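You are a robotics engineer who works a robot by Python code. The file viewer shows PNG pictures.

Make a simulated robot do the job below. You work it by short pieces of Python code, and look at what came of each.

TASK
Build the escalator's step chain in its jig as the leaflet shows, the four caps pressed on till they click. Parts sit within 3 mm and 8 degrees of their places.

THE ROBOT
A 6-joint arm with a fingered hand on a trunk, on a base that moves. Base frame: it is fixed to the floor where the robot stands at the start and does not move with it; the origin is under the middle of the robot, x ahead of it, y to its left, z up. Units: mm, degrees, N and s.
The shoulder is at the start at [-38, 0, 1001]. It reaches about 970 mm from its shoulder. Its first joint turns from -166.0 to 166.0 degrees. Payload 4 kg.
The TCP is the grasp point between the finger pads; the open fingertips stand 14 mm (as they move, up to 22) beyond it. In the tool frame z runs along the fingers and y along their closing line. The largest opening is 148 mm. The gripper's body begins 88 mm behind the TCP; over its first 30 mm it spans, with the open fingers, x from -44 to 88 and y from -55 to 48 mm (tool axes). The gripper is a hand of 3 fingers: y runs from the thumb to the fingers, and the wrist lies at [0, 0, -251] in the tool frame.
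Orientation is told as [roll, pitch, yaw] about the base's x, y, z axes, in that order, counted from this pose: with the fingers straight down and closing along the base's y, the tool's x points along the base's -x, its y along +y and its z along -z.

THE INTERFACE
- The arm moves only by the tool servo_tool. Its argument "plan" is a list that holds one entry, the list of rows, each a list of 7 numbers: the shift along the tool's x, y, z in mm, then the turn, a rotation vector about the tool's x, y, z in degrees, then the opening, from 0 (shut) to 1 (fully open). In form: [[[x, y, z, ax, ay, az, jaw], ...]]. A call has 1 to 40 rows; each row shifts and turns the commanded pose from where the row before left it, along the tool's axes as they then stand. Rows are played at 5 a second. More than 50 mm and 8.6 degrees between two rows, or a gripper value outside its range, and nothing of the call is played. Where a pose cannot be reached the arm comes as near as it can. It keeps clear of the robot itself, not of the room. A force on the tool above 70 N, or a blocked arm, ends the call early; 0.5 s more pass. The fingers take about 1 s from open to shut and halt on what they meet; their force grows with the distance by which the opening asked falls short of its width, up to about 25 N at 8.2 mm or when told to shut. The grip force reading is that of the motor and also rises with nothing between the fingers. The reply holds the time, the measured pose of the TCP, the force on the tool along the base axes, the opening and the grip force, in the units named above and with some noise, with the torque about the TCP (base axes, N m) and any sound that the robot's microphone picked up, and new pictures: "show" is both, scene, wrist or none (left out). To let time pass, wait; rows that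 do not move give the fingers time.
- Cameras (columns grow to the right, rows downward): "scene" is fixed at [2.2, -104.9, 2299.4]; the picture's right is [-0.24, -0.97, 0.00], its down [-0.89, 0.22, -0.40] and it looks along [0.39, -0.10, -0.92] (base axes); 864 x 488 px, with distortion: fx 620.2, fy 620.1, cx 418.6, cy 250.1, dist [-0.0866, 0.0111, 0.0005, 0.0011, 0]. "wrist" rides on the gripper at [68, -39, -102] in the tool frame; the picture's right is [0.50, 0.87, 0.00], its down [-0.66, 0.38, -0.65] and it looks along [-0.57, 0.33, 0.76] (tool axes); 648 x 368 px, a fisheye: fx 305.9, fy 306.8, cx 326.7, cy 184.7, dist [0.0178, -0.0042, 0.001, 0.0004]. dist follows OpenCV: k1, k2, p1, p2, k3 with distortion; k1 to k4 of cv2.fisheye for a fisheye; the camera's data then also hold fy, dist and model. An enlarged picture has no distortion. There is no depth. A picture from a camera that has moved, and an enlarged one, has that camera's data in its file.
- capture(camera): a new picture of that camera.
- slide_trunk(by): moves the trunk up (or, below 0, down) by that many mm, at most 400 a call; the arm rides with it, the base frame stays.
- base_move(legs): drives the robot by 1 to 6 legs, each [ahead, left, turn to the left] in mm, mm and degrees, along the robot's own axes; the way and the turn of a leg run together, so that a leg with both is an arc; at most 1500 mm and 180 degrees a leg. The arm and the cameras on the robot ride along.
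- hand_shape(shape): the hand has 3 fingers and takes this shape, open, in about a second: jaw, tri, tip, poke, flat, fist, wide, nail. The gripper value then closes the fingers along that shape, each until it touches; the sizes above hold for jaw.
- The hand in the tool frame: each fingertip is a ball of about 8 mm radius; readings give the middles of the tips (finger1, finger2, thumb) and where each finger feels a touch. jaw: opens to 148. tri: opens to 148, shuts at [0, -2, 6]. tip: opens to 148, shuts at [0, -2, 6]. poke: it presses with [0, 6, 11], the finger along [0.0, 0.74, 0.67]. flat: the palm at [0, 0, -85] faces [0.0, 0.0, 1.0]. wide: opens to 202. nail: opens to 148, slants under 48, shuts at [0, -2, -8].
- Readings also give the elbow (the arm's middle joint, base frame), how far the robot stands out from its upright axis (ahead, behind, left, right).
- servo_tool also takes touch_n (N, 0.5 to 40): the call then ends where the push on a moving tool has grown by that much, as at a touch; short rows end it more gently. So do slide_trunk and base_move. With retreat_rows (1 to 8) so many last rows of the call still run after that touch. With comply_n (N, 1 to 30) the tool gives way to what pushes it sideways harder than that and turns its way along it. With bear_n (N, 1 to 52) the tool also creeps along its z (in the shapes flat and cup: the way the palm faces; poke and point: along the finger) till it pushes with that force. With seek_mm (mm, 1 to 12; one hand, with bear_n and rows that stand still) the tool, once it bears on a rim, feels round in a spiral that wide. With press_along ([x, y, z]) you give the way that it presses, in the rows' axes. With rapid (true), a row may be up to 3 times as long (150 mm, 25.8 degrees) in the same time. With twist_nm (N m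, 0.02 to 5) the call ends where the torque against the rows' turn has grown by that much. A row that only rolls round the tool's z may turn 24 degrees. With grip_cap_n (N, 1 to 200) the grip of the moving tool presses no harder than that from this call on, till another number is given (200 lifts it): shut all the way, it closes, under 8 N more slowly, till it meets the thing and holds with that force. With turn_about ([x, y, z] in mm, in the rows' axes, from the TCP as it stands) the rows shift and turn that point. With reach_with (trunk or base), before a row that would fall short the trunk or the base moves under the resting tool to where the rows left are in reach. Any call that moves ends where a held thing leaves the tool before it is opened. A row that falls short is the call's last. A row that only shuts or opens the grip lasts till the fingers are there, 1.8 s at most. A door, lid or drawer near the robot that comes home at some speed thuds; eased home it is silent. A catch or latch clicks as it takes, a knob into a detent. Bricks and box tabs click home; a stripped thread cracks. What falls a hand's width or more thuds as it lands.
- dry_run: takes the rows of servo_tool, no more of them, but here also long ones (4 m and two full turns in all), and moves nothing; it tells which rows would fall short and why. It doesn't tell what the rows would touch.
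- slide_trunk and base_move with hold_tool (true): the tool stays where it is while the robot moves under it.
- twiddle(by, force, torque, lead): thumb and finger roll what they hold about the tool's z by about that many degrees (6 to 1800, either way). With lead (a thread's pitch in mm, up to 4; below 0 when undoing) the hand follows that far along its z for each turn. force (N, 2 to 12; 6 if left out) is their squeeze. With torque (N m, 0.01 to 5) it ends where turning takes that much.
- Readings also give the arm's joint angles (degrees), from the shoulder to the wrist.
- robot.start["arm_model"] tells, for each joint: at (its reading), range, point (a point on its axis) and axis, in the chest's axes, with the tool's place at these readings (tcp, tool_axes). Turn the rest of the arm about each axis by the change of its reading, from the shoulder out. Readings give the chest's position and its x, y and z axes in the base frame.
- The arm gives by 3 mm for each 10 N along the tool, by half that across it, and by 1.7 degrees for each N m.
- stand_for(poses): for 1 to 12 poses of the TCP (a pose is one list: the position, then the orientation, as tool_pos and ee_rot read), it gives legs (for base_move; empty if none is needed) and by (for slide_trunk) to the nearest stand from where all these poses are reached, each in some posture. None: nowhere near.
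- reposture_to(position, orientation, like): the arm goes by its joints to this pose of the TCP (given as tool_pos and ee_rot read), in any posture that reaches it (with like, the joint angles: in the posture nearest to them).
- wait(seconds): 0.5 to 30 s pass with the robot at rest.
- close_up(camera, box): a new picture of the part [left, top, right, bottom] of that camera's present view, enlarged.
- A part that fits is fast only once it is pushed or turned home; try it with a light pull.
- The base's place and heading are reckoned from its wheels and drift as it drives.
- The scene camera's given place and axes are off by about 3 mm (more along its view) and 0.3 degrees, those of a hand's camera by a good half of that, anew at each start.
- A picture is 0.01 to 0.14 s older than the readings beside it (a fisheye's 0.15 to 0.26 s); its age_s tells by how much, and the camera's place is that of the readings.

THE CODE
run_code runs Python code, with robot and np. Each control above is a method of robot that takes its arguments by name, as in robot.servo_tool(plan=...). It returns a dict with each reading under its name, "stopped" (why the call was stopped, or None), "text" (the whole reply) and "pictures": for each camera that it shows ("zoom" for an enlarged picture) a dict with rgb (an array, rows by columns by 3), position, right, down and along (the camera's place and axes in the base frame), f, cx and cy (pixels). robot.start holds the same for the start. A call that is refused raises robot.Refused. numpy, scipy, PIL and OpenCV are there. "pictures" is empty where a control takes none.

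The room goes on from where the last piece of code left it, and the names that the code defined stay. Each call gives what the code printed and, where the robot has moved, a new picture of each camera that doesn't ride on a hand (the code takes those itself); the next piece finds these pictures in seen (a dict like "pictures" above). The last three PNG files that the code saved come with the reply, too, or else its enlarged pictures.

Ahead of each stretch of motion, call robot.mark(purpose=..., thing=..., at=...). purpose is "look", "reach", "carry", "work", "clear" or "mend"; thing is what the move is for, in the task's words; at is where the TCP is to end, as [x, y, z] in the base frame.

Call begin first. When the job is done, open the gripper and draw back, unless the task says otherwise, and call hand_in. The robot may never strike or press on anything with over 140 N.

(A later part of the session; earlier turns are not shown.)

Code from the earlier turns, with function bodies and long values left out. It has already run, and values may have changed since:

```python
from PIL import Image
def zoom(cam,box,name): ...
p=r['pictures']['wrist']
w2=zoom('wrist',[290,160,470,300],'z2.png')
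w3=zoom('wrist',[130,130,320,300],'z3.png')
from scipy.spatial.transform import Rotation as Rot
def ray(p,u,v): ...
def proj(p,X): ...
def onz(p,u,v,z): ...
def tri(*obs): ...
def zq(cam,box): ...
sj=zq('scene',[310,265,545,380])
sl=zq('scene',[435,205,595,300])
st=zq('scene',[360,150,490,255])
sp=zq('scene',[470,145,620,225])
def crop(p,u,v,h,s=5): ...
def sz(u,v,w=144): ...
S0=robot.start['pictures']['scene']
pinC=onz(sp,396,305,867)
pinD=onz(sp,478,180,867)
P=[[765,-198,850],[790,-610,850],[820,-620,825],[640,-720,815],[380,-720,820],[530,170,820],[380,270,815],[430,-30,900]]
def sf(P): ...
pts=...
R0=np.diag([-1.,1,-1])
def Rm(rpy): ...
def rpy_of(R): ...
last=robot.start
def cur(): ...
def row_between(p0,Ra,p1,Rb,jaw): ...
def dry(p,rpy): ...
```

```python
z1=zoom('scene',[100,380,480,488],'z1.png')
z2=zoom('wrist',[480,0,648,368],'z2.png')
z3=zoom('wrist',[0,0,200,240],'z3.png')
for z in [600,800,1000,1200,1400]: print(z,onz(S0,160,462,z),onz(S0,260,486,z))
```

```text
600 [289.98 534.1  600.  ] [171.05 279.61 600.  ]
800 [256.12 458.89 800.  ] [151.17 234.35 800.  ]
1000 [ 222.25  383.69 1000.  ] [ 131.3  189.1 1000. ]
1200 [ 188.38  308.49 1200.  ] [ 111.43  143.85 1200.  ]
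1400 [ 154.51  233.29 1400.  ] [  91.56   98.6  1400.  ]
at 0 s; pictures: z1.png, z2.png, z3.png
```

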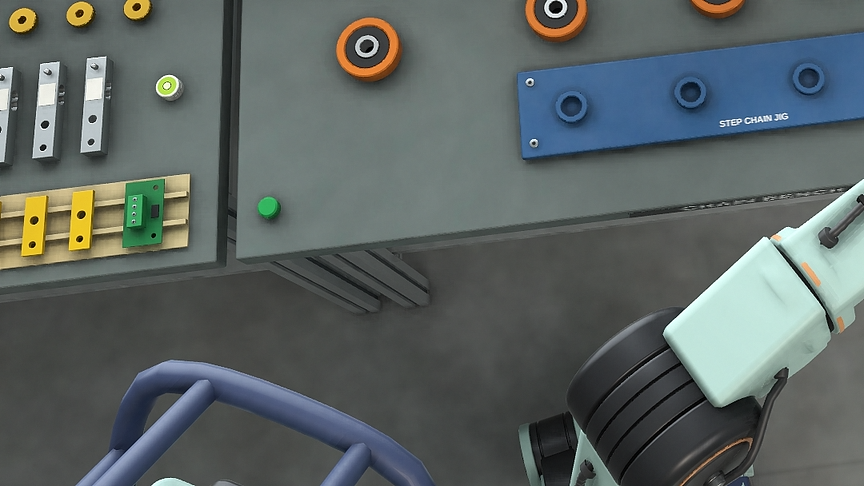

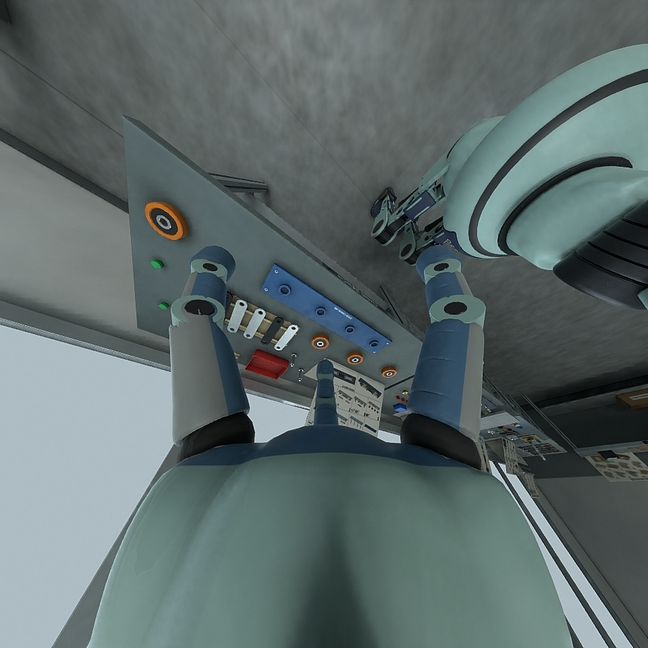

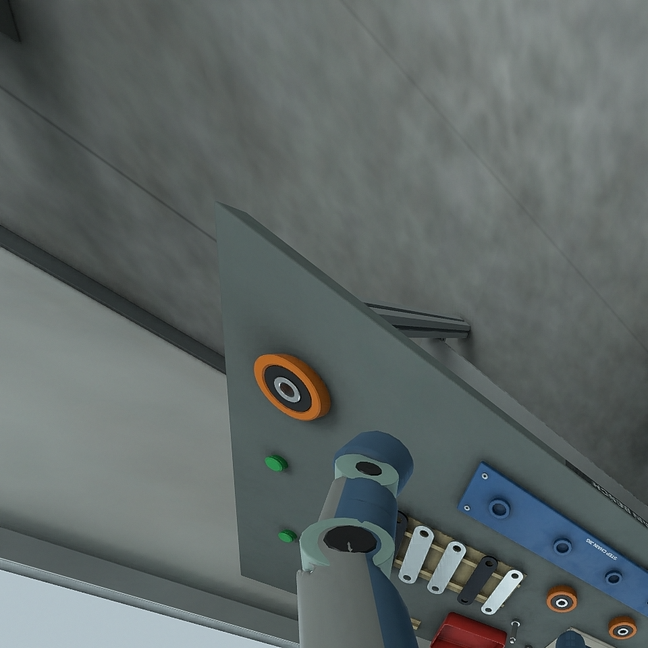

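```python
for d in [705,712,725,730,750,760,780,800]:
    print(d,dry([-38+d,0,825],[0,0,0]).split('\n')[0])
for d in [300,280,260,240,220,200]:
  for z in [830,900]:
    print(d,z,dry([-38+d*np.cos(.3),-d*np.sin(.3),z],[0,0,0]).split('\n')[0])
```

```text
705 every row is in reach
712 every row is in reach
725 would fall short: row 1 (row 1: the arm is stretched; short by 7.0 mm and 0.0 degrees; the last pose is in reach with the trunk moved by 50.0 mm; with reach_with the robot looks for a place from which the rows are in reach)
730 would fall short: row 1 (row 1: the arm is stretched; short by 14.0 mm and 0.0 degrees; the last pose is in reach with the trunk moved by 100.0 mm; with reach_with the robot looks for a place from which the rows are in reach)
750 would fall short: row 1 (row 1: the arm is stretched; short by 45.0 mm and 0.0 degrees; no clear posture reaches the last pose from here; it does with the base 100.0 mm ahead and 0.0 to the left; it does with the tool turned by [21.0, -21.0, 0.0] degrees about the base axes; with reach_with the robot looks for a place from which the rows are in reach)
760 would fall short: row 1 (row 1: the arm is stretched; short by 61.0 mm and 0.0 degrees; no clear posture reaches the last pose from here; it does with the base 100.0 mm ahead and 0.0 to the left; it does with the tool turned by [0.0, -30.0, 0.0] degrees about the base axes; with reach_with the robot looks for a place from which the rows are in reach)
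780 would fall short: row 1 (row 1: the arm is stretched; short by 90.0 mm and 0.0 degrees; no clear posture reaches the last pose from here; it does with the base 100.0 mm ahead and 0.0 to the left and the trunk moved by 150.0; it does with the tool turned by [0.0, -30.0, 0.0] degrees about the base axes; with reach_with the robot looks for a place from which the rows are in reach)
800 would fall short: row 1 (row 1: the arm is stretched; short by 117.0 mm and 0.0 degrees; no clear posture reaches the last pose from here; it does with the base 200.0 mm ahead and 0.0 to the left; with reach_with the robot looks for a place from which the rows are in reach)
300 830 every row is in reach
300 900 every row is in reach
280 830 every row is in reach
280 900 would fall short: row 1 (row 1: the arm would meet the robot's body; short by 98.0 mm and 0.0 degrees; another posture of the arm reaches the last pose; with reach_with the robot looks for a place from which the rows are in reach)
260 830 would fall short: row 1 (row 1: joint 3 at its end (1 is at the shoulder); short by 19.0 mm and 0.0 degrees; the last pose is in reach with the trunk moved by -50.0 mm; with reach_with the robot looks for a place from which the rows are in reach)
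260 900 would fall short: row 1 (row 1: the arm would meet the robot's body; short by 133.0 mm and 0.0 degrees; another posture of the arm reaches the last pose; with reach_with the robot looks for a place from which the rows are in reach)
240 830 would fall short: row 1 (row 1: joint 3 at its end (1 is at the shoulder); short by 51.0 mm and 0.0 degrees; the last pose is in reach with the trunk moved by -100.0 mm; with reach_with the robot looks for a place from which the rows are in reach)
240 900 would fall short: row 1 (row 1: the arm would meet the robot's body; short by 159.0 mm and 0.0 degrees; another posture of the arm reaches the last pose; with reach_with the robot looks for a place from which the rows are in reach)
220 830 would fall short: row 1 (row 1: the arm would meet the robot's body; short by 136.0 mm and 0.0 degrees; the last pose is in reach with the trunk moved by -150.0 mm; with reach_with the robot looks for a place from which the rows are in reach)
220 900 would fall short: row 1 (row 1: the arm would meet the robot's body; short by 180.0 mm and 0.0 degrees; the last pose is in reach with the trunk moved by -50.0 mm; with reach_with the robot looks for a place from which the rows are in reach)
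200 830 would fall short: row 1 (row 1: the arm would meet the robot's body; short by 174.0 mm and 0.0 degrees; the last pose is in reach with the trunk moved by -150.0 mm; with reach_with the robot looks for a place from which the rows are in reach)
200 900 would fall short: row 1 (row 1: the arm would meet the robot's body; short by 197.0 mm and 0.0 degrees; the last pose is in reach with the trunk moved by -50.0 mm; with reach_with the robot looks for a place from which the rows are in reach)
at 0 s; pictures: scene
```

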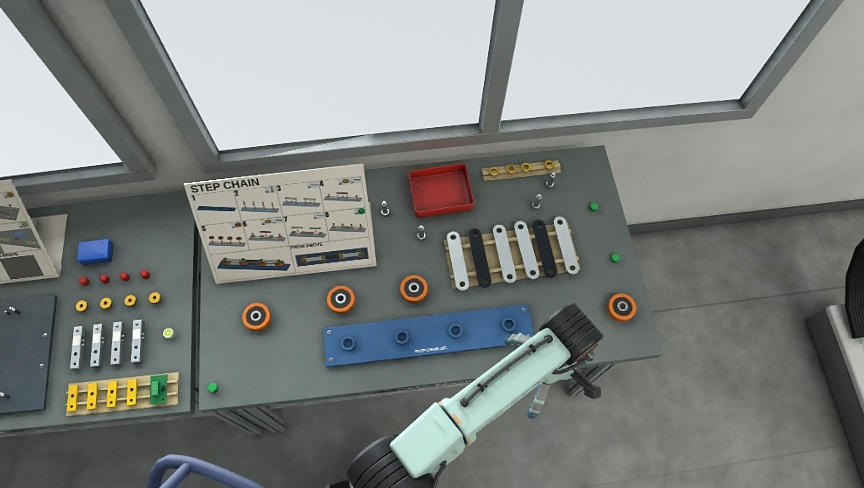

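```python
for y in [100,-100,-300,-500]:
    for x in [700,740,780,820,860]:
        print(x,y,sf([[x,y,830]]))
```

```text
700 100 ([[225.0, 0.0, 0.0]], 0.0)
740 100 ([[225.0, 0.0, 0.0]], 0.0)
780 100 ([[225.0, 75.0, 0.0]], 100.0)
820 100 ([[225.0, 75.0, 0.0]], 100.0)
860 100 ([[225.0, 75.0, 0.0]], 100.0)
700 -100 ([[225.0, 0.0, 0.0]], 0.0)
740 -100 ([[225.0, 0.0, 0.0]], 0.0)
780 -100 ([[225.0, -75.0, 0.0]], 100.0)
820 -100 ([[225.0, -75.0, 0.0]], 100.0)
860 -100 ([[225.0, -75.0, 0.0]], 100.0)
700 -300 ([[225.0, -75.0, 0.0]], 0.0)
740 -300 ([[225.0, -150.0, 0.0]], 0.0)
780 -300 ([[225.0, -150.0, 0.0]], 0.0)
820 -300 ([[225.0, -150.0, 0.0]], 0.0)
860 -300 ([[225.0, -225.0, 0.0], [0.0, 0.0, 90.0]], -100.0)
700 -500 ([[150.0, -450.0, 0.0]], 100.0)
740 -500 ([[150.0, -450.0, 0.0]], 100.0)
780 -500 ([[150.0, -450.0, 0.0]], 100.0)
820 -500 ([[525.0, -975.0, 0.0], [0.0, 0.0, 60.0]], 100.0)
860 -500 ([[525.0, -975.0, 0.0], [0.0, 0.0, 60.0]], 100.0)
at 0 s; pictures: scene
```

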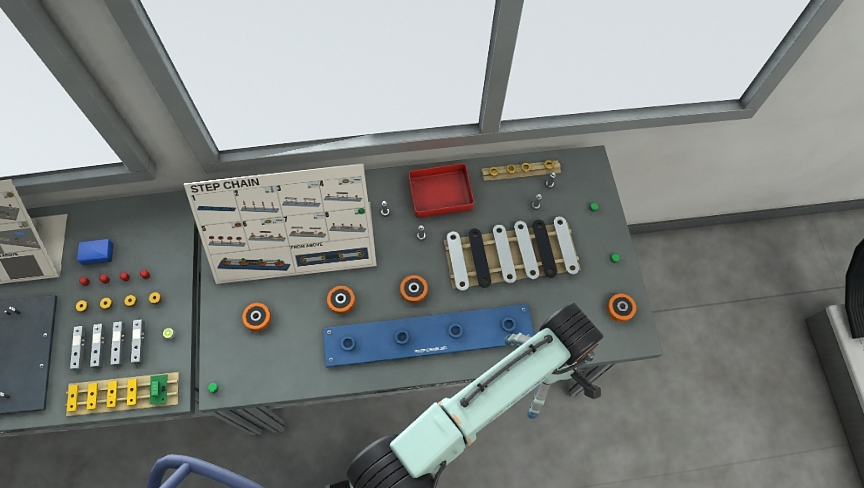

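```python
lf=zq('scene',[180,155,385,290])
BL=onz(lf,197,462,808); BR=onz(lf,772,399,808); print(BL,BR,np.linalg.norm(BL-BR))
for z in [880,920,960,1000,1040]:
    TL=onz(lf,76,103,z); TR=onz(lf,724,36,z); print(z,TL,TR,np.linalg.norm(TL-TR),np.linalg.norm(TR-BR), np.dot(TR-BR,BL-BR)/420)
print('base corner',onz(lf,749,171,806))
print('tray',tri((st,360,100),(w3,405,528)),tri((st,391,286),(w3,467,465)),[onz(st,u,v,838) for u,v in [(358,98),(618,64),(659,246),(390,287)]])
print('legs',onz(S0,575,393,0),onz(S0,280,430,0))
print('edge under', tri((sj,335,478),(w2,470,35)))
print(sf([[690,-940,830]]),sf([[690,-870,830]]),sf([[690,-1010,830]]))
print(onz(p,140,70,812),onz(p,135,110,812),onz(p,120,160,812))
```

```text
[669.32 271.65 808.  ] [ 618.85 -142.53  808.  ] 417.2439370717385
880 [942.28 309.62 880.  ] [ 885.11 -167.63  880.  ] 480.66944428748616 276.9595415300763 7.242825878599059
920 [915.79 297.94 920.  ] [ 860.22 -165.87  920.  ] 467.12373640281703 267.11519472114185 5.996253432743002
960 [889.29 286.26 960.  ] [ 835.34 -164.1   960.  ] 453.57802851814785 265.4031927968713 4.749680986886973
1000 [ 862.8   274.58 1000.  ] [ 810.46 -162.33 1000.  ] 440.03232063347866 271.977150018396 3.5031085410309153
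1040 [ 836.31  262.9  1040.  ] [ 785.58 -160.56 1040.  ] 426.4866127488094 286.26678711820756 2.256536095174886
base corner [ 808.56 -165.21  806.  ]
tray (array([ 852.64, -285.4 ,  843.98]), [1.9, 1.9]) (array([ 728.11, -274.66,  846.69]), [1.1, 1.1]) [array([ 858.74, -287.03,  838.  ]), array([ 844.85, -442.38,  838.  ]), array([ 721.59, -432.84,  838.  ]), array([ 732.58, -275.91,  838.  ])]
legs [ 280.58 -769.55    0.  ] [406.81 314.42   0.  ]
edge under (array([ 297.49, -133.43,  799.81]), [2.4, 2.4])
([[150.0, -1050.0, 0.0]], 100.0) ([[225.0, -1125.0, 0.0]], 0.0) ([[150.0, -1050.0, 0.0]], 0.0)
[ 389.43 -621.16  812.  ] [ 465.88 -616.02  812.  ] [ 595.32 -634.31  812.  ]
at 0 s; pictures: scene, 106_zoom.png
```

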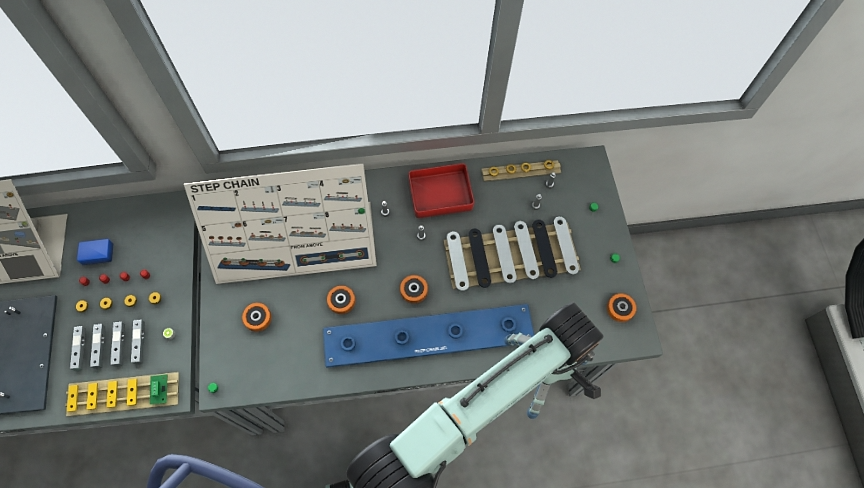

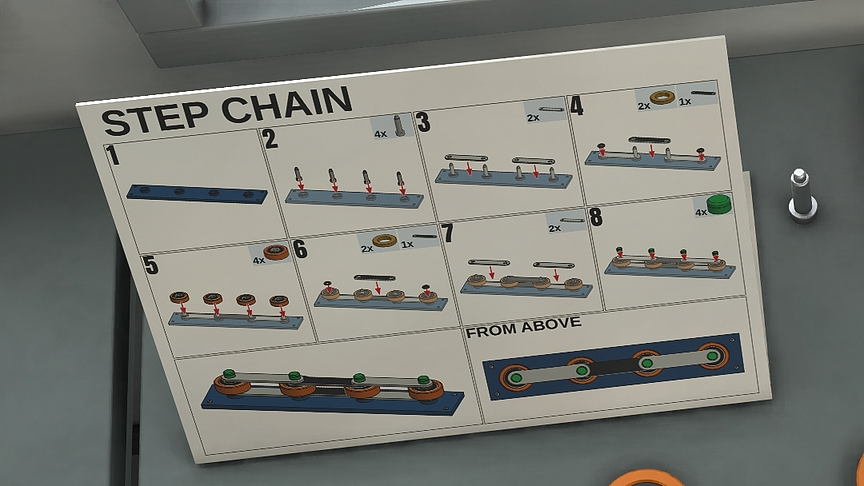

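```python
print(sf([[720,-780,830]]),sf([[740,-740,830]]),sf([[700,-810,830]]))
def dry_path(poses):
    p0,Ra=cur(); rows=[]
    for p1,Rb in poses:
        p1=np.array(p1,float); rows.append(row_between(p0,Ra,p1,Rb,0.3)); p0,Ra=p1,Rb
    return robot.dry_run(plan=[rows])['text'].split('\n')[0]
O=np.array([150,-525,0])
via=([420,-100,930],Rm([0,0,-60]))
for yaw in [-5,-60,-97,-150]:
    print(yaw,dry_path([via,(np.array([381,-425,920])-O,Rm([0,0,yaw])),(np.array([381,-425,830])-O,Rm([0,0,yaw]))]))
for k in ['w1','w4','rol4','s1','capA','capB']:
    q=np.array(pts[k])-O
    print(k,dry_path([via,(q+[0,0,50],Rm([0,0,-97])),(q,Rm([0,0,-97]))]))
for z in [300,400,500]: print('knees',z,onz(p,425,20,z),onz(p,475,55,z))
```

```text
([[300.0, -1125.0, 0.0]], 0.0) ([[375.0, -1125.0, 0.0]], 0.0) ([[300.0, -1125.0, 0.0]], 0.0)
-5 every row is in reach
-60 every row is in reach
-97 every row is in reach
-150 every row is in reach
w1 every row is in reach
w4 every row is in reach
rol4 every row is in reach
s1 every row is in reach
capA every row is in reach
capB every row is in reach
knees 300 [ 120.35 -100.86  300.  ] [107.76 109.26 300.  ]
knees 400 [ 122.   -136.52  400.  ] [110.77  50.96 400.  ]
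knees 500 [ 123.65 -172.18  500.  ] [113.78  -7.33 500.  ]
at 0 s; pictures: scene
```

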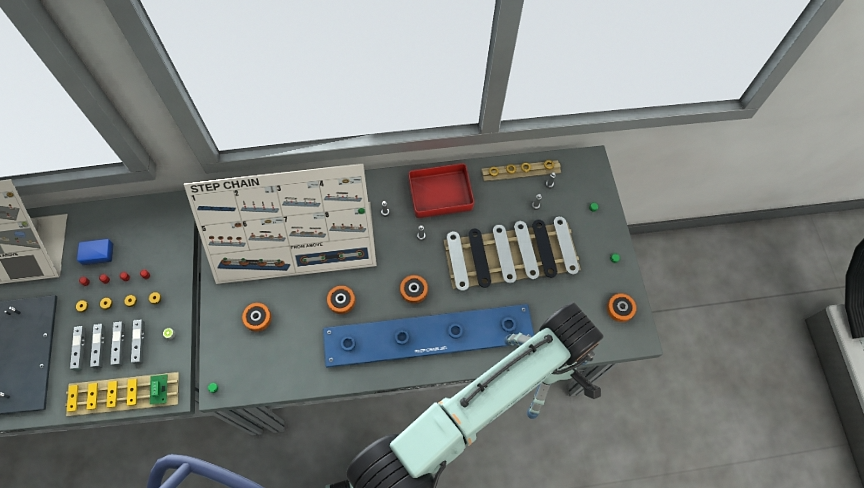

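```python
a=zoom('scene',[545,340,635,410],'z1.png')
b=zoom('wrist',[90,0,260,60],'z2.png')
c=zoom('wrist',[400,0,540,90],'z3.png')
for x in (a,b,c): print(x['f'],x['cx'],x['cy'],x['rgb'].shape)
```

```text
4188.4 -738.5 -610.2 (486, 864, 3)
712.4 814.6 796.1 (648, 648, 3)
898.6 -226.6 847.0 (648, 648, 3)
at 0 s; pictures: z1.png, z2.png, z3.png
```

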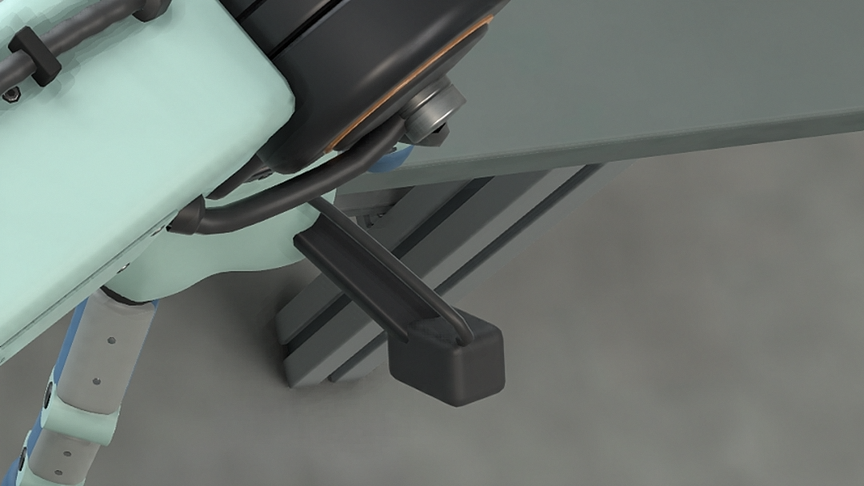

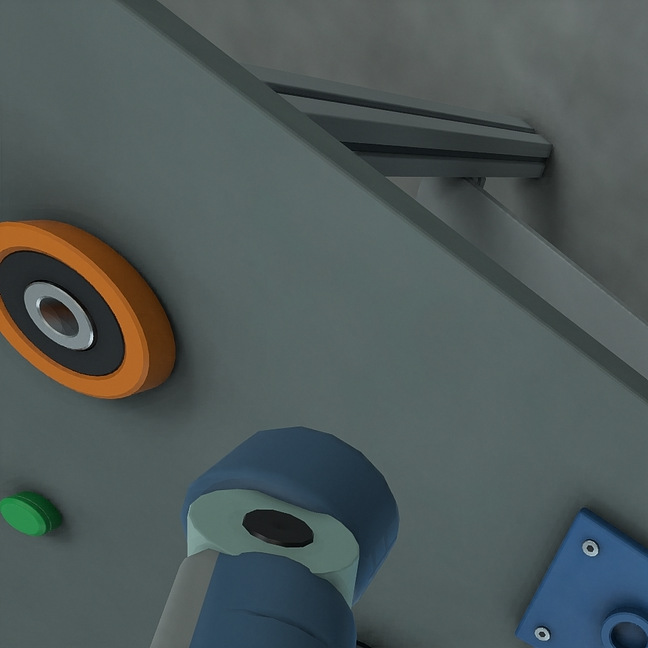

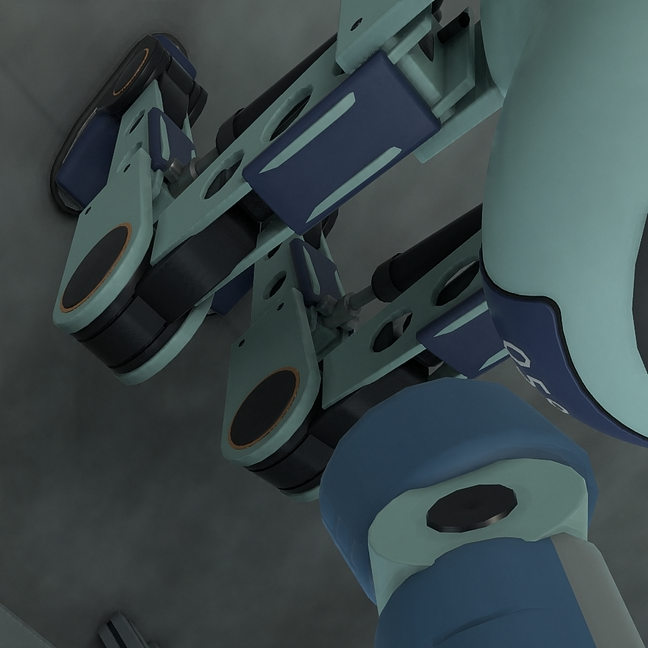

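```python
print('leg scene',onz(a,291,387,0),onz(a,277,318,0),onz(a,372,375,0))
print('leg wrist',onz(b,551,148,0),onz(b,541,177,0),onz(b,530,122,0))
for z in [100,150,200,250]: print('rail',z,onz(b,482,183,z),onz(b,648,320,z),onz(b,418,195,z))
for z in [300,350,400]: print('knee',z,'R out',onz(c,96,268,z),'R front out',onz(c,62,333,z),'R front in',onz(c,130,384,z),'L',onz(c,265,408,z),onz(c,228,458,z),onz(c,300,500,z))
print('foot',onz(c,55,200,0),onz(c,150,35,0))
print('left leg',onz(c,120,612,0))
```

```text
leg scene [ 273.44 -746.32    0.  ] [ 310.58 -751.3     0.  ] [ 269.11 -791.22    0.  ]
leg wrist [ 278.3  -738.61    0.  ] [ 312.38 -741.77    0.  ] [ 267.66 -768.41   -0.  ]
rail 100 [ 338.81 -776.34  100.  ] [ 369.02 -553.13  100.  ] [ 388.78 -840.86  100.  ]
rail 150 [ 329.81 -761.07  150.  ] [ 358.68 -547.75  150.  ] [ 377.56 -822.73  150.  ]
rail 200 [ 320.8 -745.8  200. ] [ 348.34 -542.37  200.  ] [ 366.35 -804.6   200.  ]
rail 250 [ 311.8  -730.53  250.  ] [ 338.   -536.99  250.  ] [ 355.13 -786.47  250.  ]
knee 300 R out [ 108.92 -121.25  300.  ] R front out [ 162.19 -112.67  300.  ] R front in [162.49 -27.99 300.  ] L [113.2   99.48 300.  ] [163.3  105.06 300.  ] [155.41 201.41 300.  ]
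knee 350 R out [ 110.36 -137.98  350.  ] R front out [ 160.76 -129.86  350.  ] R front in [161.05 -49.74 350.  ] L [114.41  70.86 350.  ] [161.81  76.14 350.  ] [154.35 167.3  350.  ]
knee 400 R out [ 111.8  -154.71  400.  ] R front out [ 159.34 -147.06  400.  ] R front in [159.6 -71.5 400. ] L [115.62  42.23 400.  ] [160.33  47.22 400.  ] [153.29 133.18 400.  ]
foot [  74.97 -105.62   -0.  ] [ -77.28 -114.6     0.  ]
left leg [404.77 312.62   0.  ]
at 0 s; pictures: none, as the robot has not moved
```

```python
a=zoom('wrist',[570,150,648,368],'z1.png')
for z in [0,300,600,800,1000,1200,1400]:
    X=onz(S0,175,460,z); print(z,X,proj(a,X),proj(p,X))
b=zoom('wrist',[540,130,640,260],'z2.png')
```

```text
0 [386.68 704.75   0.  ] [216.53  10.08] [491.01 144.46]
300 [336.52 599.12 300.  ] [242.17  29.77] [511.88 164.5 ]
600 [286.36 493.48 600.  ] [285.03  62.67] [542.33 195.84]
800 [252.92 423.06 800.  ] [334.21 100.43] [570.78 227.72]
1000 [ 219.47  352.64 1000.  ] [423.26 168.81] [608.04 274.21]
1200 [ 186.03  282.21 1200.  ] [633.79 330.46] [654.29 342.36]
1400 [ 152.59  211.79 1400.  ] [1747.1  1185.27] [704.32 438.  ]
at 0 s; pictures: z1.png, z2.png
```

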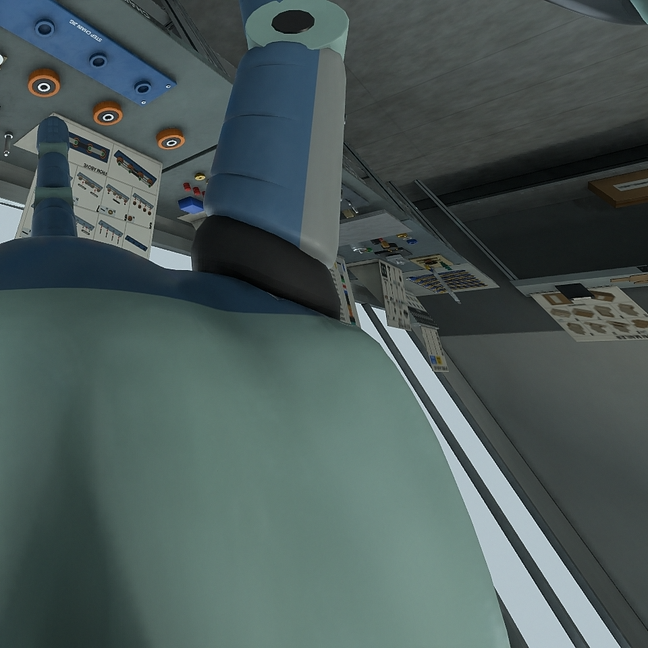

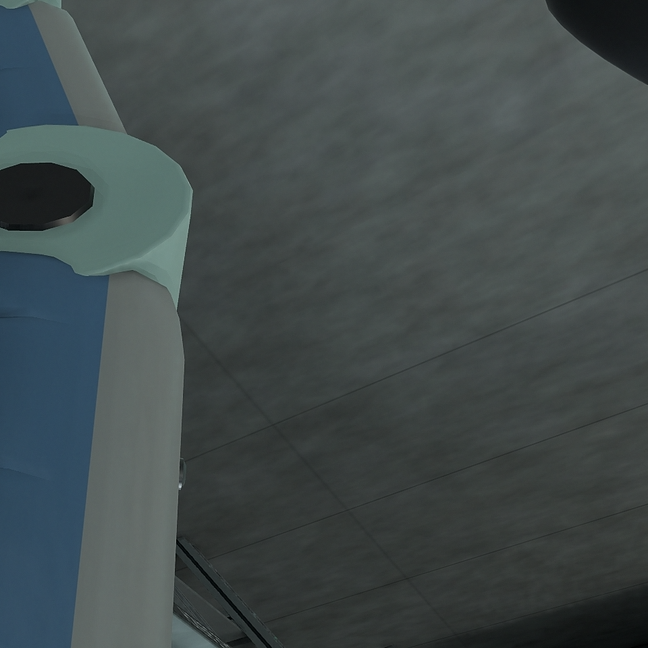

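```python
def show(r,extra=()):
    global last
    last=r
    print('t',r['time'],'stopped',r['stopped'],'pos',r['tool_pos'],'rot',r['ee_rot'],'F',r['force'],'gap',r['finger_gap'],'grip',r['grasp_force'])
    for k in extra: print(k,r.get(k))
robot.mark(purpose='reach',thing='pin',at=[742,-658,853])
r=robot.base_move(legs=[[149,-513,0]])
print(r['text']); last=r
W1=robot.capture(camera='wrist')['pictures']['wrist']; Image.fromarray(W1['rgb']).save('z1.png')
```

```text
time: 5.2
tool_pos: [348.6, -908.7, 1126.2]
ee_rot: [0.0, 0.0, -0.3]
force: [-0.4, 0.2, 0.9]
wrist_torque: [0.0, 0.01, 0.02]
finger_gap: 147.8
grasp_force: 0.2
shape: jaw
fingertips: [[71.4, 40.9, 5.8], [-70.2, 41.0, 6.3], [0.6, -81.8, 6.0]]
joint angles: [67.6, 6.6, 0.0, 81.7, 10.5, 87.4, -157.7]
elbow: [210.7, -590.8, 1356.1]
trunk travel left (down, up): [-150.0, 167.0]
robot x, y, heading: [144.5, -517.4, -0.3]
stands out: [286.0, 316.0, 358.0, 484.0]
chest position: [80.1, -514.2, 1006.4]
chest axes: [[0.9806, -0.0051, -0.1961], [0.0052, 1.0, 0.0001], [0.1961, -0.0011, 0.9806]]
at 5 s; pictures: scene, z1.png
```

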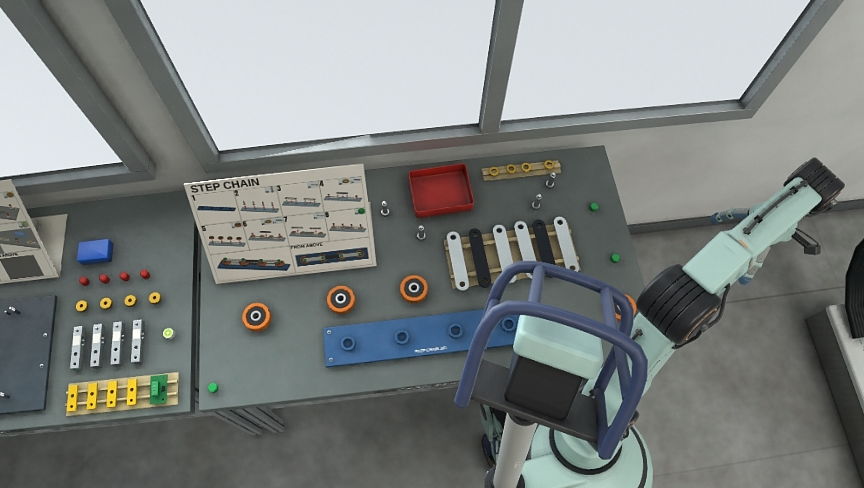

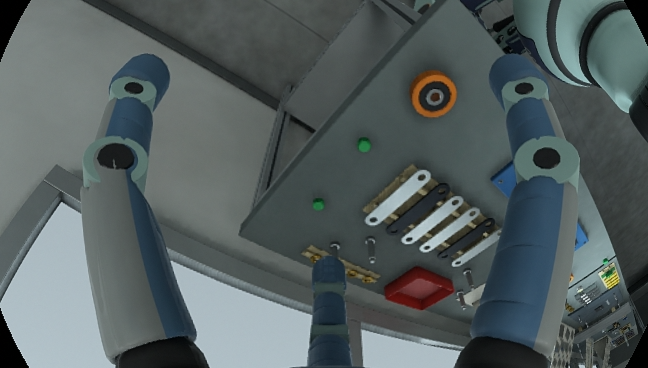

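```python
print(proj(W1,[[380,-620,812],[300,-550,812],[420,-560,812]]))
a=zoom('wrist',[400,20,560,210],'z1.png')
b=zoom('wrist',[290,130,480,320],'z2.png')
c=zoom('scene',[160,130,420,300],'z3.png')
```

```text
[[465.45 134.69]
 [519.46 120.99]
 [471.83 165.37]]
at 5 s; pictures: z1.png, z2.png, z3.png
```

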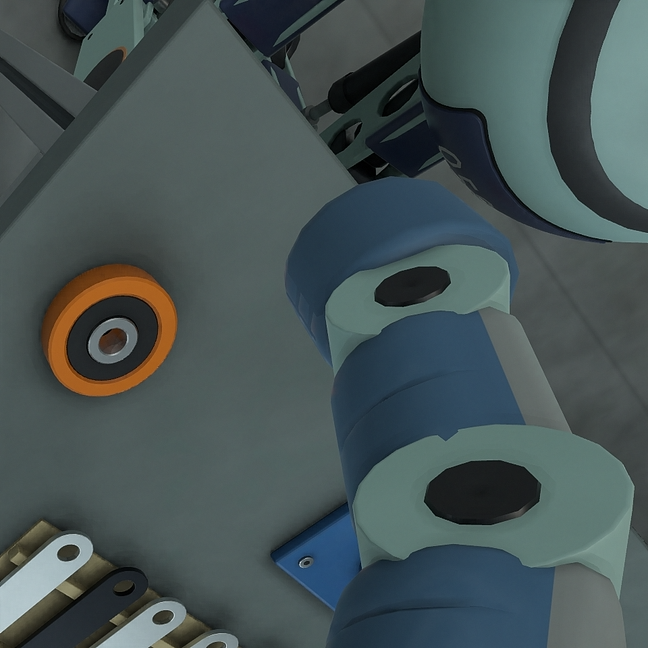

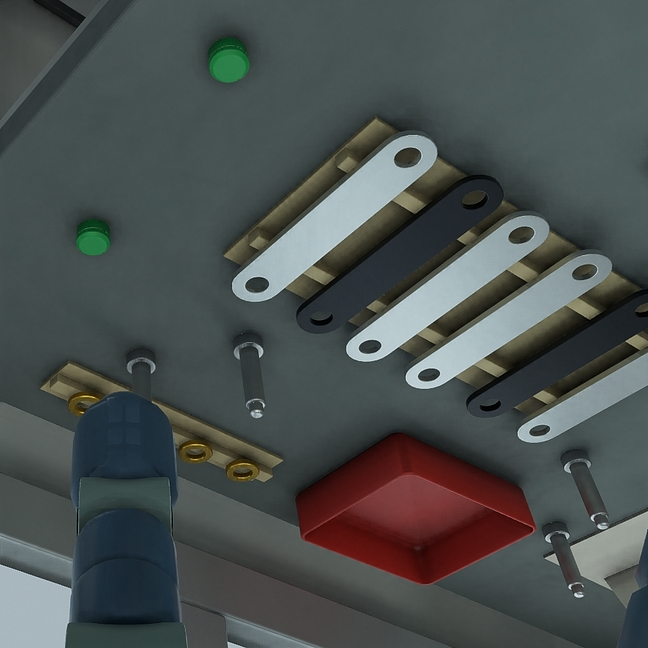

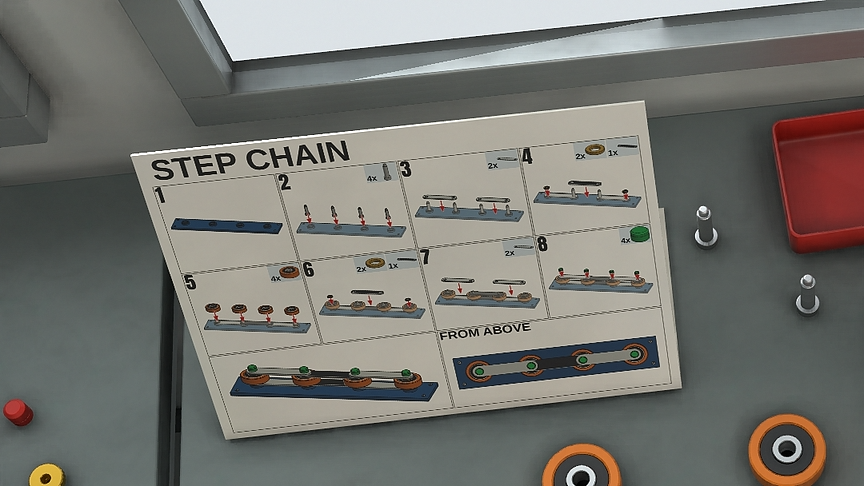

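```python
from scipy.spatial.transform import Slerp
for n,A,B in [('L6n',(sl,724.5,321.5),(b,407,156.5)),('L6f',(sl,660.5,88),(b,257,285)),('L4n',(sl,520.5,345.5),(b,521,235)),('L4f',(sl,458.5,111.5),(b,370,347)),('L3f',(sl,349,130),(b,428,375)),('L1f',(sl,115,165),(b,539,430)),('pinC',(sp,396,305),(b,257,413)),('pinB',(st,415,355),(b,603,525)),('pinA',(st,243,243),(b,578,594)),('w1',(sp,136,166),(b,242,472)),('w2',(sp,235,152),(b,195,454))]:
    print(n,*tri(A,B))
CMD=[np.array(last['tool_pos'],float),Rm(last['ee_rot']),1.0]
def make_rows(wps,v=45.,w=7.5,blend=30.,acc=3,vend=None):
    """wps: list of (pos,R,jaw); starts at CMD. returns rows"""
    P=[CMD[0]]+[np.array(x[0],float) for x in wps]; Rs=[CMD[1]]+[x[1] for x in wps]; J=[CMD[2]]+[x[2] for x in wps]
    seg=[max(np.linalg.norm(P[i+1]-P[i]),Rot.from_matrix(Rs[i].T@Rs[i+1]).magnitude()*180/np.pi*v/w,1e-3) for i in range(len(P)-1)]
    s=np.r_[0,np.cumsum(seg)]; sl_=Slerp(s,Rot.from_matrix(np.array(Rs))); P=np.array(P)
    def pos(t):
        x=np.array([np.interp(t,s,P[:,k]) for k in range(3)])
        for i in range(1,len(P)-1):
            bl=min(blend,seg[i-1]*.5,seg[i]*.5)
            if bl>0 and abs(t-s[i])<bl:
                u=(t-s[i]+bl)/(2*bl); A=P[i]+(P[i-1]-P[i])*bl/seg[i-1]; B=P[i]+(P[i+1]-P[i])*bl/seg[i]
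                x=(1-u)**2*A+2*u*(1-u)*P[i]+u*u*B
        return x
    L=s[-1]; n=1
    while True:
        wt=np.array([min(1,(i+1)/(acc+.0),(n-i)/(acc+.0)) for i in range(n)])
        if wt.sum()*v>=L: break
        n+=1
    ts=np.minimum(np.cumsum(wt)/wt.sum()*L,L)
    rows=[];p0,Ra=CMD[0],CMD[1]
    for t in ts:
        p1=pos(t);Rb=sl_([t]).as_matrix()[0]
        rows.append(row_between(p0,Ra,p1,Rb,float(np.clip(np.interp(t,s,J),0,1))));p0,Ra=p1,Rb
    return rows
def apply_rows(rows):
    p0,Ra=CMD[0].copy(),CMD[1].copy()
    for r_ in rows:
        p0=p0+Ra@np.array(r_[:3]);Ra=Ra@Rot.from_rotvec(r_[3:6],degrees=True).as_matrix()
    return p0,Ra,rows[-1][6]
LOG=[]
def play(rows,check=True,**kw):
    global last
    if check:
        t=robot.dry_run(plan=[rows])['text'].split('\n')[0]
        if 'every row is in reach' not in t: raise RuntimeError(t)
    r=robot.servo_tool(plan=[rows],**kw); last=r
    CMD[:]=apply_rows(rows)
    pm,Rmm=cur()
    e=pm-CMD[0]; er=Rot.from_matrix(Rmm@CMD[1].T).as_rotvec(degrees=True)
    LOG.append((CMD[0].copy(),r))
    print(f"t {r['time']} stop={r['stopped']} pos {r['tool_pos']} rot {r['ee_rot']} err {e} {er} F {r['force']} gap {r['finger_gap']} grip {r['grasp_force']}", ('SOUND '+str(r.get('sound'))) if r.get('sound') else '')
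    return r
def go(wps,check=True,v=45.,w=7.5,blend=30.,acc=3,hold=0,**kw):
    rows=make_rows(wps,v,w,blend,acc); rows+= [[0,0,0,0,0,0,rows[-1][6]]]*hold
    return play(rows,check,**kw)
def J(mm): return mm/148.
rows=make_rows([([700,-690,960],Rm([0,0,0]),J(45)),([742,-658,900],Rm([0,0,0]),J(36))]); print(len(rows),np.array(rows)); print(robot.dry_run(plan=[rows])['text'])
```

```text
L6n [ 488.11 -632.72  819.81] [0.4, 0.4]
L6f [ 621.11 -644.24  820.06] [0.1, 0.1]
L4n [ 500.18 -528.2   820.99] [0.0, 0.0]
L4f [ 633.16 -537.51  820.77] [0.4, 0.4]
L3f [ 636.95 -479.26  820.48] [0.7, 0.7]
L1f [ 646.32 -355.93  820.85] [0.8, 0.8]
pinC [ 690.25 -600.87  863.51] [0.1, 0.1]
pinB [ 675.14 -276.45  865.13] [0.6, 0.6]
pinA [ 768.05 -199.1   864.67] [1.7, 1.7]
w1 [ 816.43 -518.47  816.97] [0.8, 0.8]
w2 [ 812.46 -567.58  817.44] [1.0, 1.0]
14 [[-11.47   7.22   5.44   0.     0.    -0.01   0.98]
 [-22.95  14.44  10.89   0.     0.    -0.02   0.93]
 [-34.43  21.65  16.33   0.     0.    -0.03   0.86]
 [-34.44  21.64  16.33   0.     0.    -0.03   0.79]
 [-34.45  21.62  16.33   0.     0.    -0.03   0.73]
 [-34.46  21.6   16.33   0.     0.    -0.03   0.66]
 [-34.47  21.58  16.33   0.     0.    -0.03   0.59]
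 [-34.48  21.56  16.33   0.     0.    -0.03   0.52]
 [-34.5   21.55  16.33   0.     0.    -0.03   0.45]
 [-34.51  21.53  16.33   0.     0.    -0.03   0.38]
 [-33.43  21.14  17.89   0.     0.    -0.03   0.32]
 [-26.14  18.62  28.42   0.     0.    -0.01   0.28]
 [-15.35  11.7   21.93   0.     0.     0.     0.25]
 [ -7.68   5.85  10.97   0.     0.     0.     0.24]]
every row is in reach
fingertips at the last pose, as now bent (base frame): [[671.0, -617.0, 895.0], [813.0, -617.0, 895.0], [742.0, -740.0, 895.0]]
at 5 s; pictures: scene
```

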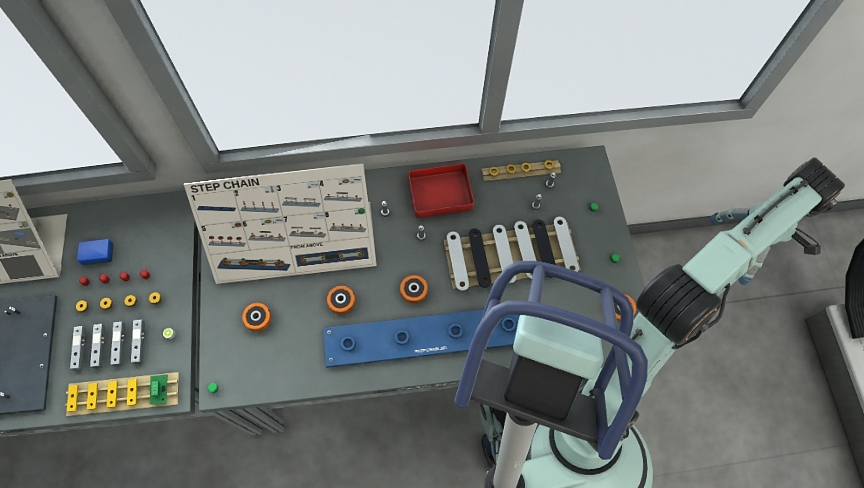

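```python
robot.mark(purpose='reach',thing='pin',at=[744,-659,853])
r=go([([705,-688,950],Rm([0,0,0]),J(45)),([744,-659,900],Rm([0,0,0]),J(36))],blend=50)
print(r['text'])
def snap(name='z1.png'):
    p=robot.capture(camera='wrist')['pictures']['wrist']
    if name: Image.fromarray(p['rgb']).save(name)
    return p
W2=snap()
def wz(W,X,half=54,name=None):
    u,v=proj(W,X); hv=half*368/648
    u=np.clip(u,half,648-half); v=np.clip(v,hv,368-hv)
    p=zq('wrist',[u-half,v-hv,u+half,v+hv])
    if name: Image.fromarray(p['rgb']).save(name)
    return p
a=wz(W2,[744,-659,840],80,'z2.png')
b=zoom('wrist',[400,150,600,368],'z3.png')
```

```text
t 8.5 stop=None pos [746.3, -657.7, 902.3] rot [0.0, 0.0, -0.3] err [2.3 1.3 2.3] [ 0.   0.  -0.3] F [-0.5, -0.2, 0.1] gap 34.7 grip 0.1 
time: 8.5
tool_pos: [746.3, -657.7, 902.3]
ee_rot: [0.0, 0.0, -0.3]
force: [-0.5, -0.2, 0.1]
wrist_torque: [-0.02, -0.03, 0.0]
finger_gap: 34.7
grasp_force: 0.1
shape: jaw
fingertips: [[17.5, 9.3, 3.7], [-17.4, 10.1, 3.7], [0.4, -22.6, 4.2]]
joint angles: [13.3, 38.6, 0.0, 56.8, 2.7, 73.7, -103.8]
elbow: [414.3, -578.0, 1213.5]
joints allow a turn about the tool's z of: [270.0, -60.0]
trunk travel left (down, up): [-150.0, 167.0]
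robot x, y, heading: [144.5, -517.6, -0.3]
stands out: [659.0, 316.0, 358.0, 260.0]
chest position: [80.0, -514.2, 1006.4]
chest axes: [[0.9806, -0.0051, -0.1959], [0.0052, 1.0, 0.0], [0.1959, -0.001, 0.9806]]
at 8 s; pictures: scene, z1.png, z2.png, z3.png
```

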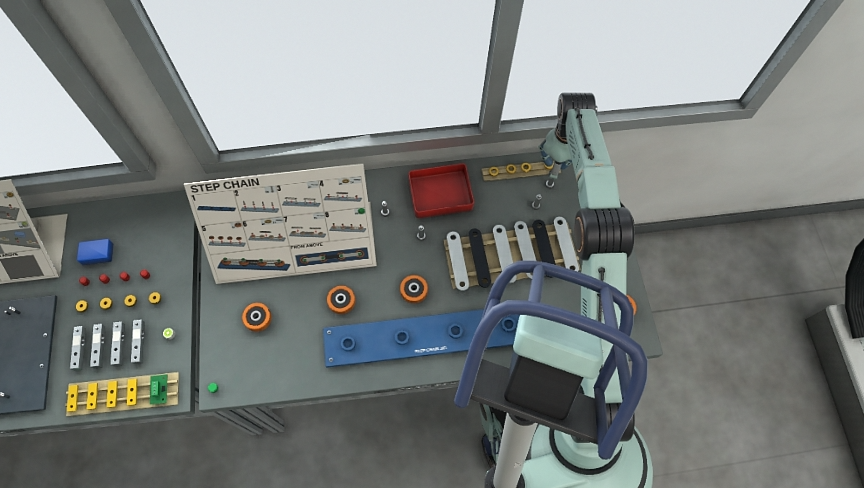

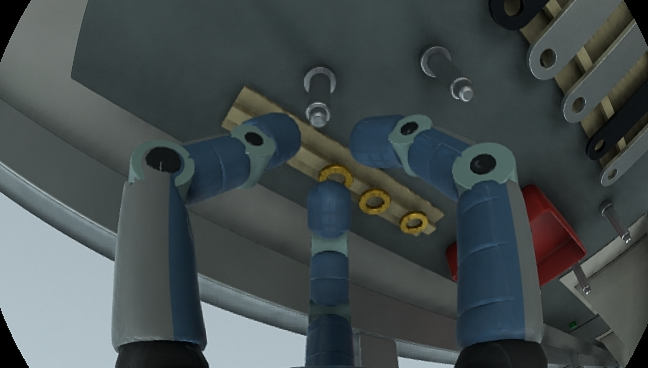

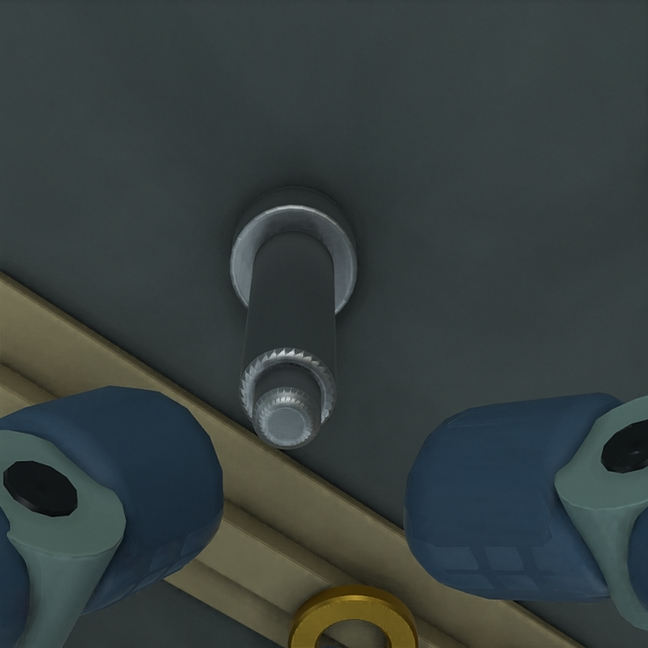

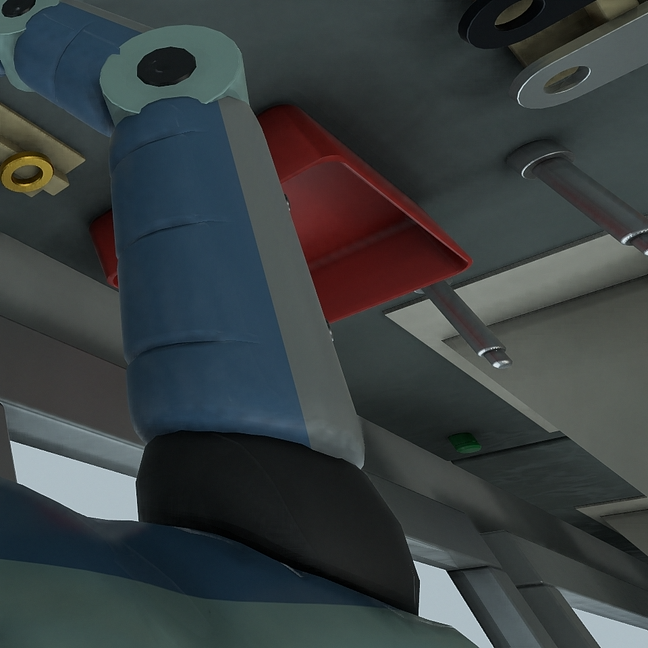

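```python
capD_obs=[(b,464,443)]
for z in [806,810,814]: print(z,onz(b,464,443,z))
c=wz(W2,onz(b,464,443,810),30,'z1.png'); print(c['f'],c['cx'],c['cy'])
d=zoom('scene',[520,130,600,200],'z2.png')
print(tri((a,286,424),(sp,478,180)),tri((a,293,263),(sp,456,239)))
```

```text
806 [931.51 210.33 806.  ]
810 [926.42 192.1  810.  ]
814 [921.33 173.88 814.  ]
1256.9 -1129.4 -504.7
(array([ 749.14, -661.48,  858.13]), [1.6, 1.6]) (array([ 748.84, -662.04,  801.19]), [0.9, 0.9])
at 8 s; pictures: z1.png, z2.png
```

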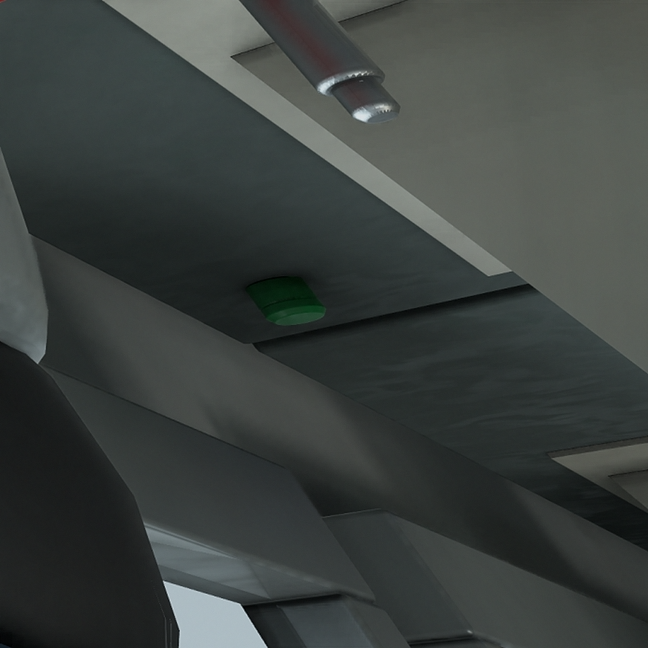

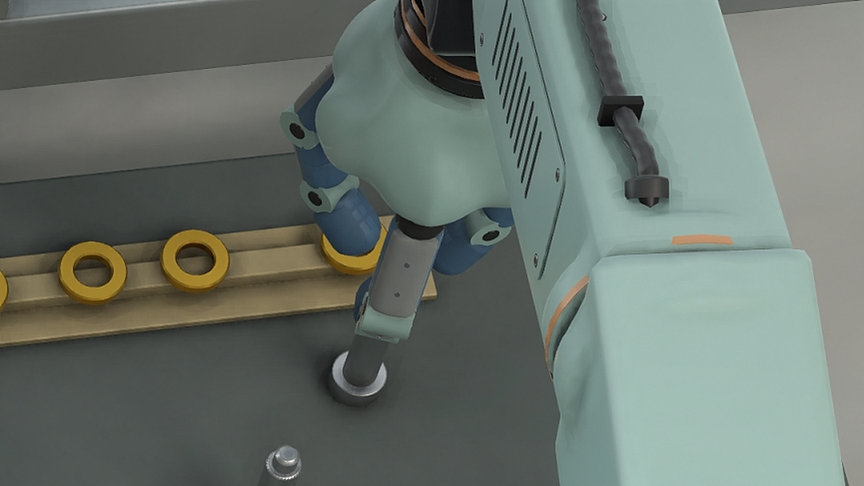

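```python
import os
fs=sorted(os.listdir('.')); print(len(fs)); print(fs[-40:])
im=Image.open([f for f in fs if 'zoom' in f][-1]); print(im.info)
```

```text
10
['.link', '.mark', '.new', '.shown', 'now.json', 'pics', 'printed.txt', 'z1.png', 'z2.png', 'z3.png']
Traceback (most recent call last):
  File "code24", line 4, in <module>
    im=Image.open([f for f in fs if 'zoom' in f][-1]); print(im.info)
                  ~~~~~~~~~~~~~~~~~~~~~~~~~~~~~~^^^^
IndexError: list index out of range
at 8 s; pictures: none, as the robot has not moved
```

```python
fs=sorted(os.listdir('pics')); print(len(fs)); print(fs[-45:])
im=Image.open('pics/'+[f for f in fs if 'zoom' in f and f.endswith('png')][-1]); print(im.info)
```

```text
118
['084_scene.png', '105_scene.json', '105_scene.png', '106_zoom.json', '106_zoom.png', '110_scene.json', '110_scene.png', '124_scene.json', '124_scene.png', '125_zoom.json', '125_zoom.png', '126_zoom.json', '126_zoom.png', '127_zoom.json', '127_zoom.png', '128_zoom.json', '128_zoom.png', '129_zoom.json', '129_zoom.png', '130_scene.json', '130_scene.png', '131_wrist.json', '131_wrist.png', '132_scene.json', '132_scene.png', '133_zoom.json', '133_zoom.png', '134_zoom.json', '134_zoom.png', '135_zoom.json', '135_zoom.png', '137_scene.json', '137_scene.png', '140_wrist.json', '140_wrist.png', '141_zoom.json', '141_zoom.png', '142_zoom.json', '142_zoom.png', '143_scene.json', '143_scene.png', '144_zoom.json', '144_zoom.png', '145_zoom.json', '145_zoom.png']
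{}
at 8 s; pictures: none, as the robot has not moved
```

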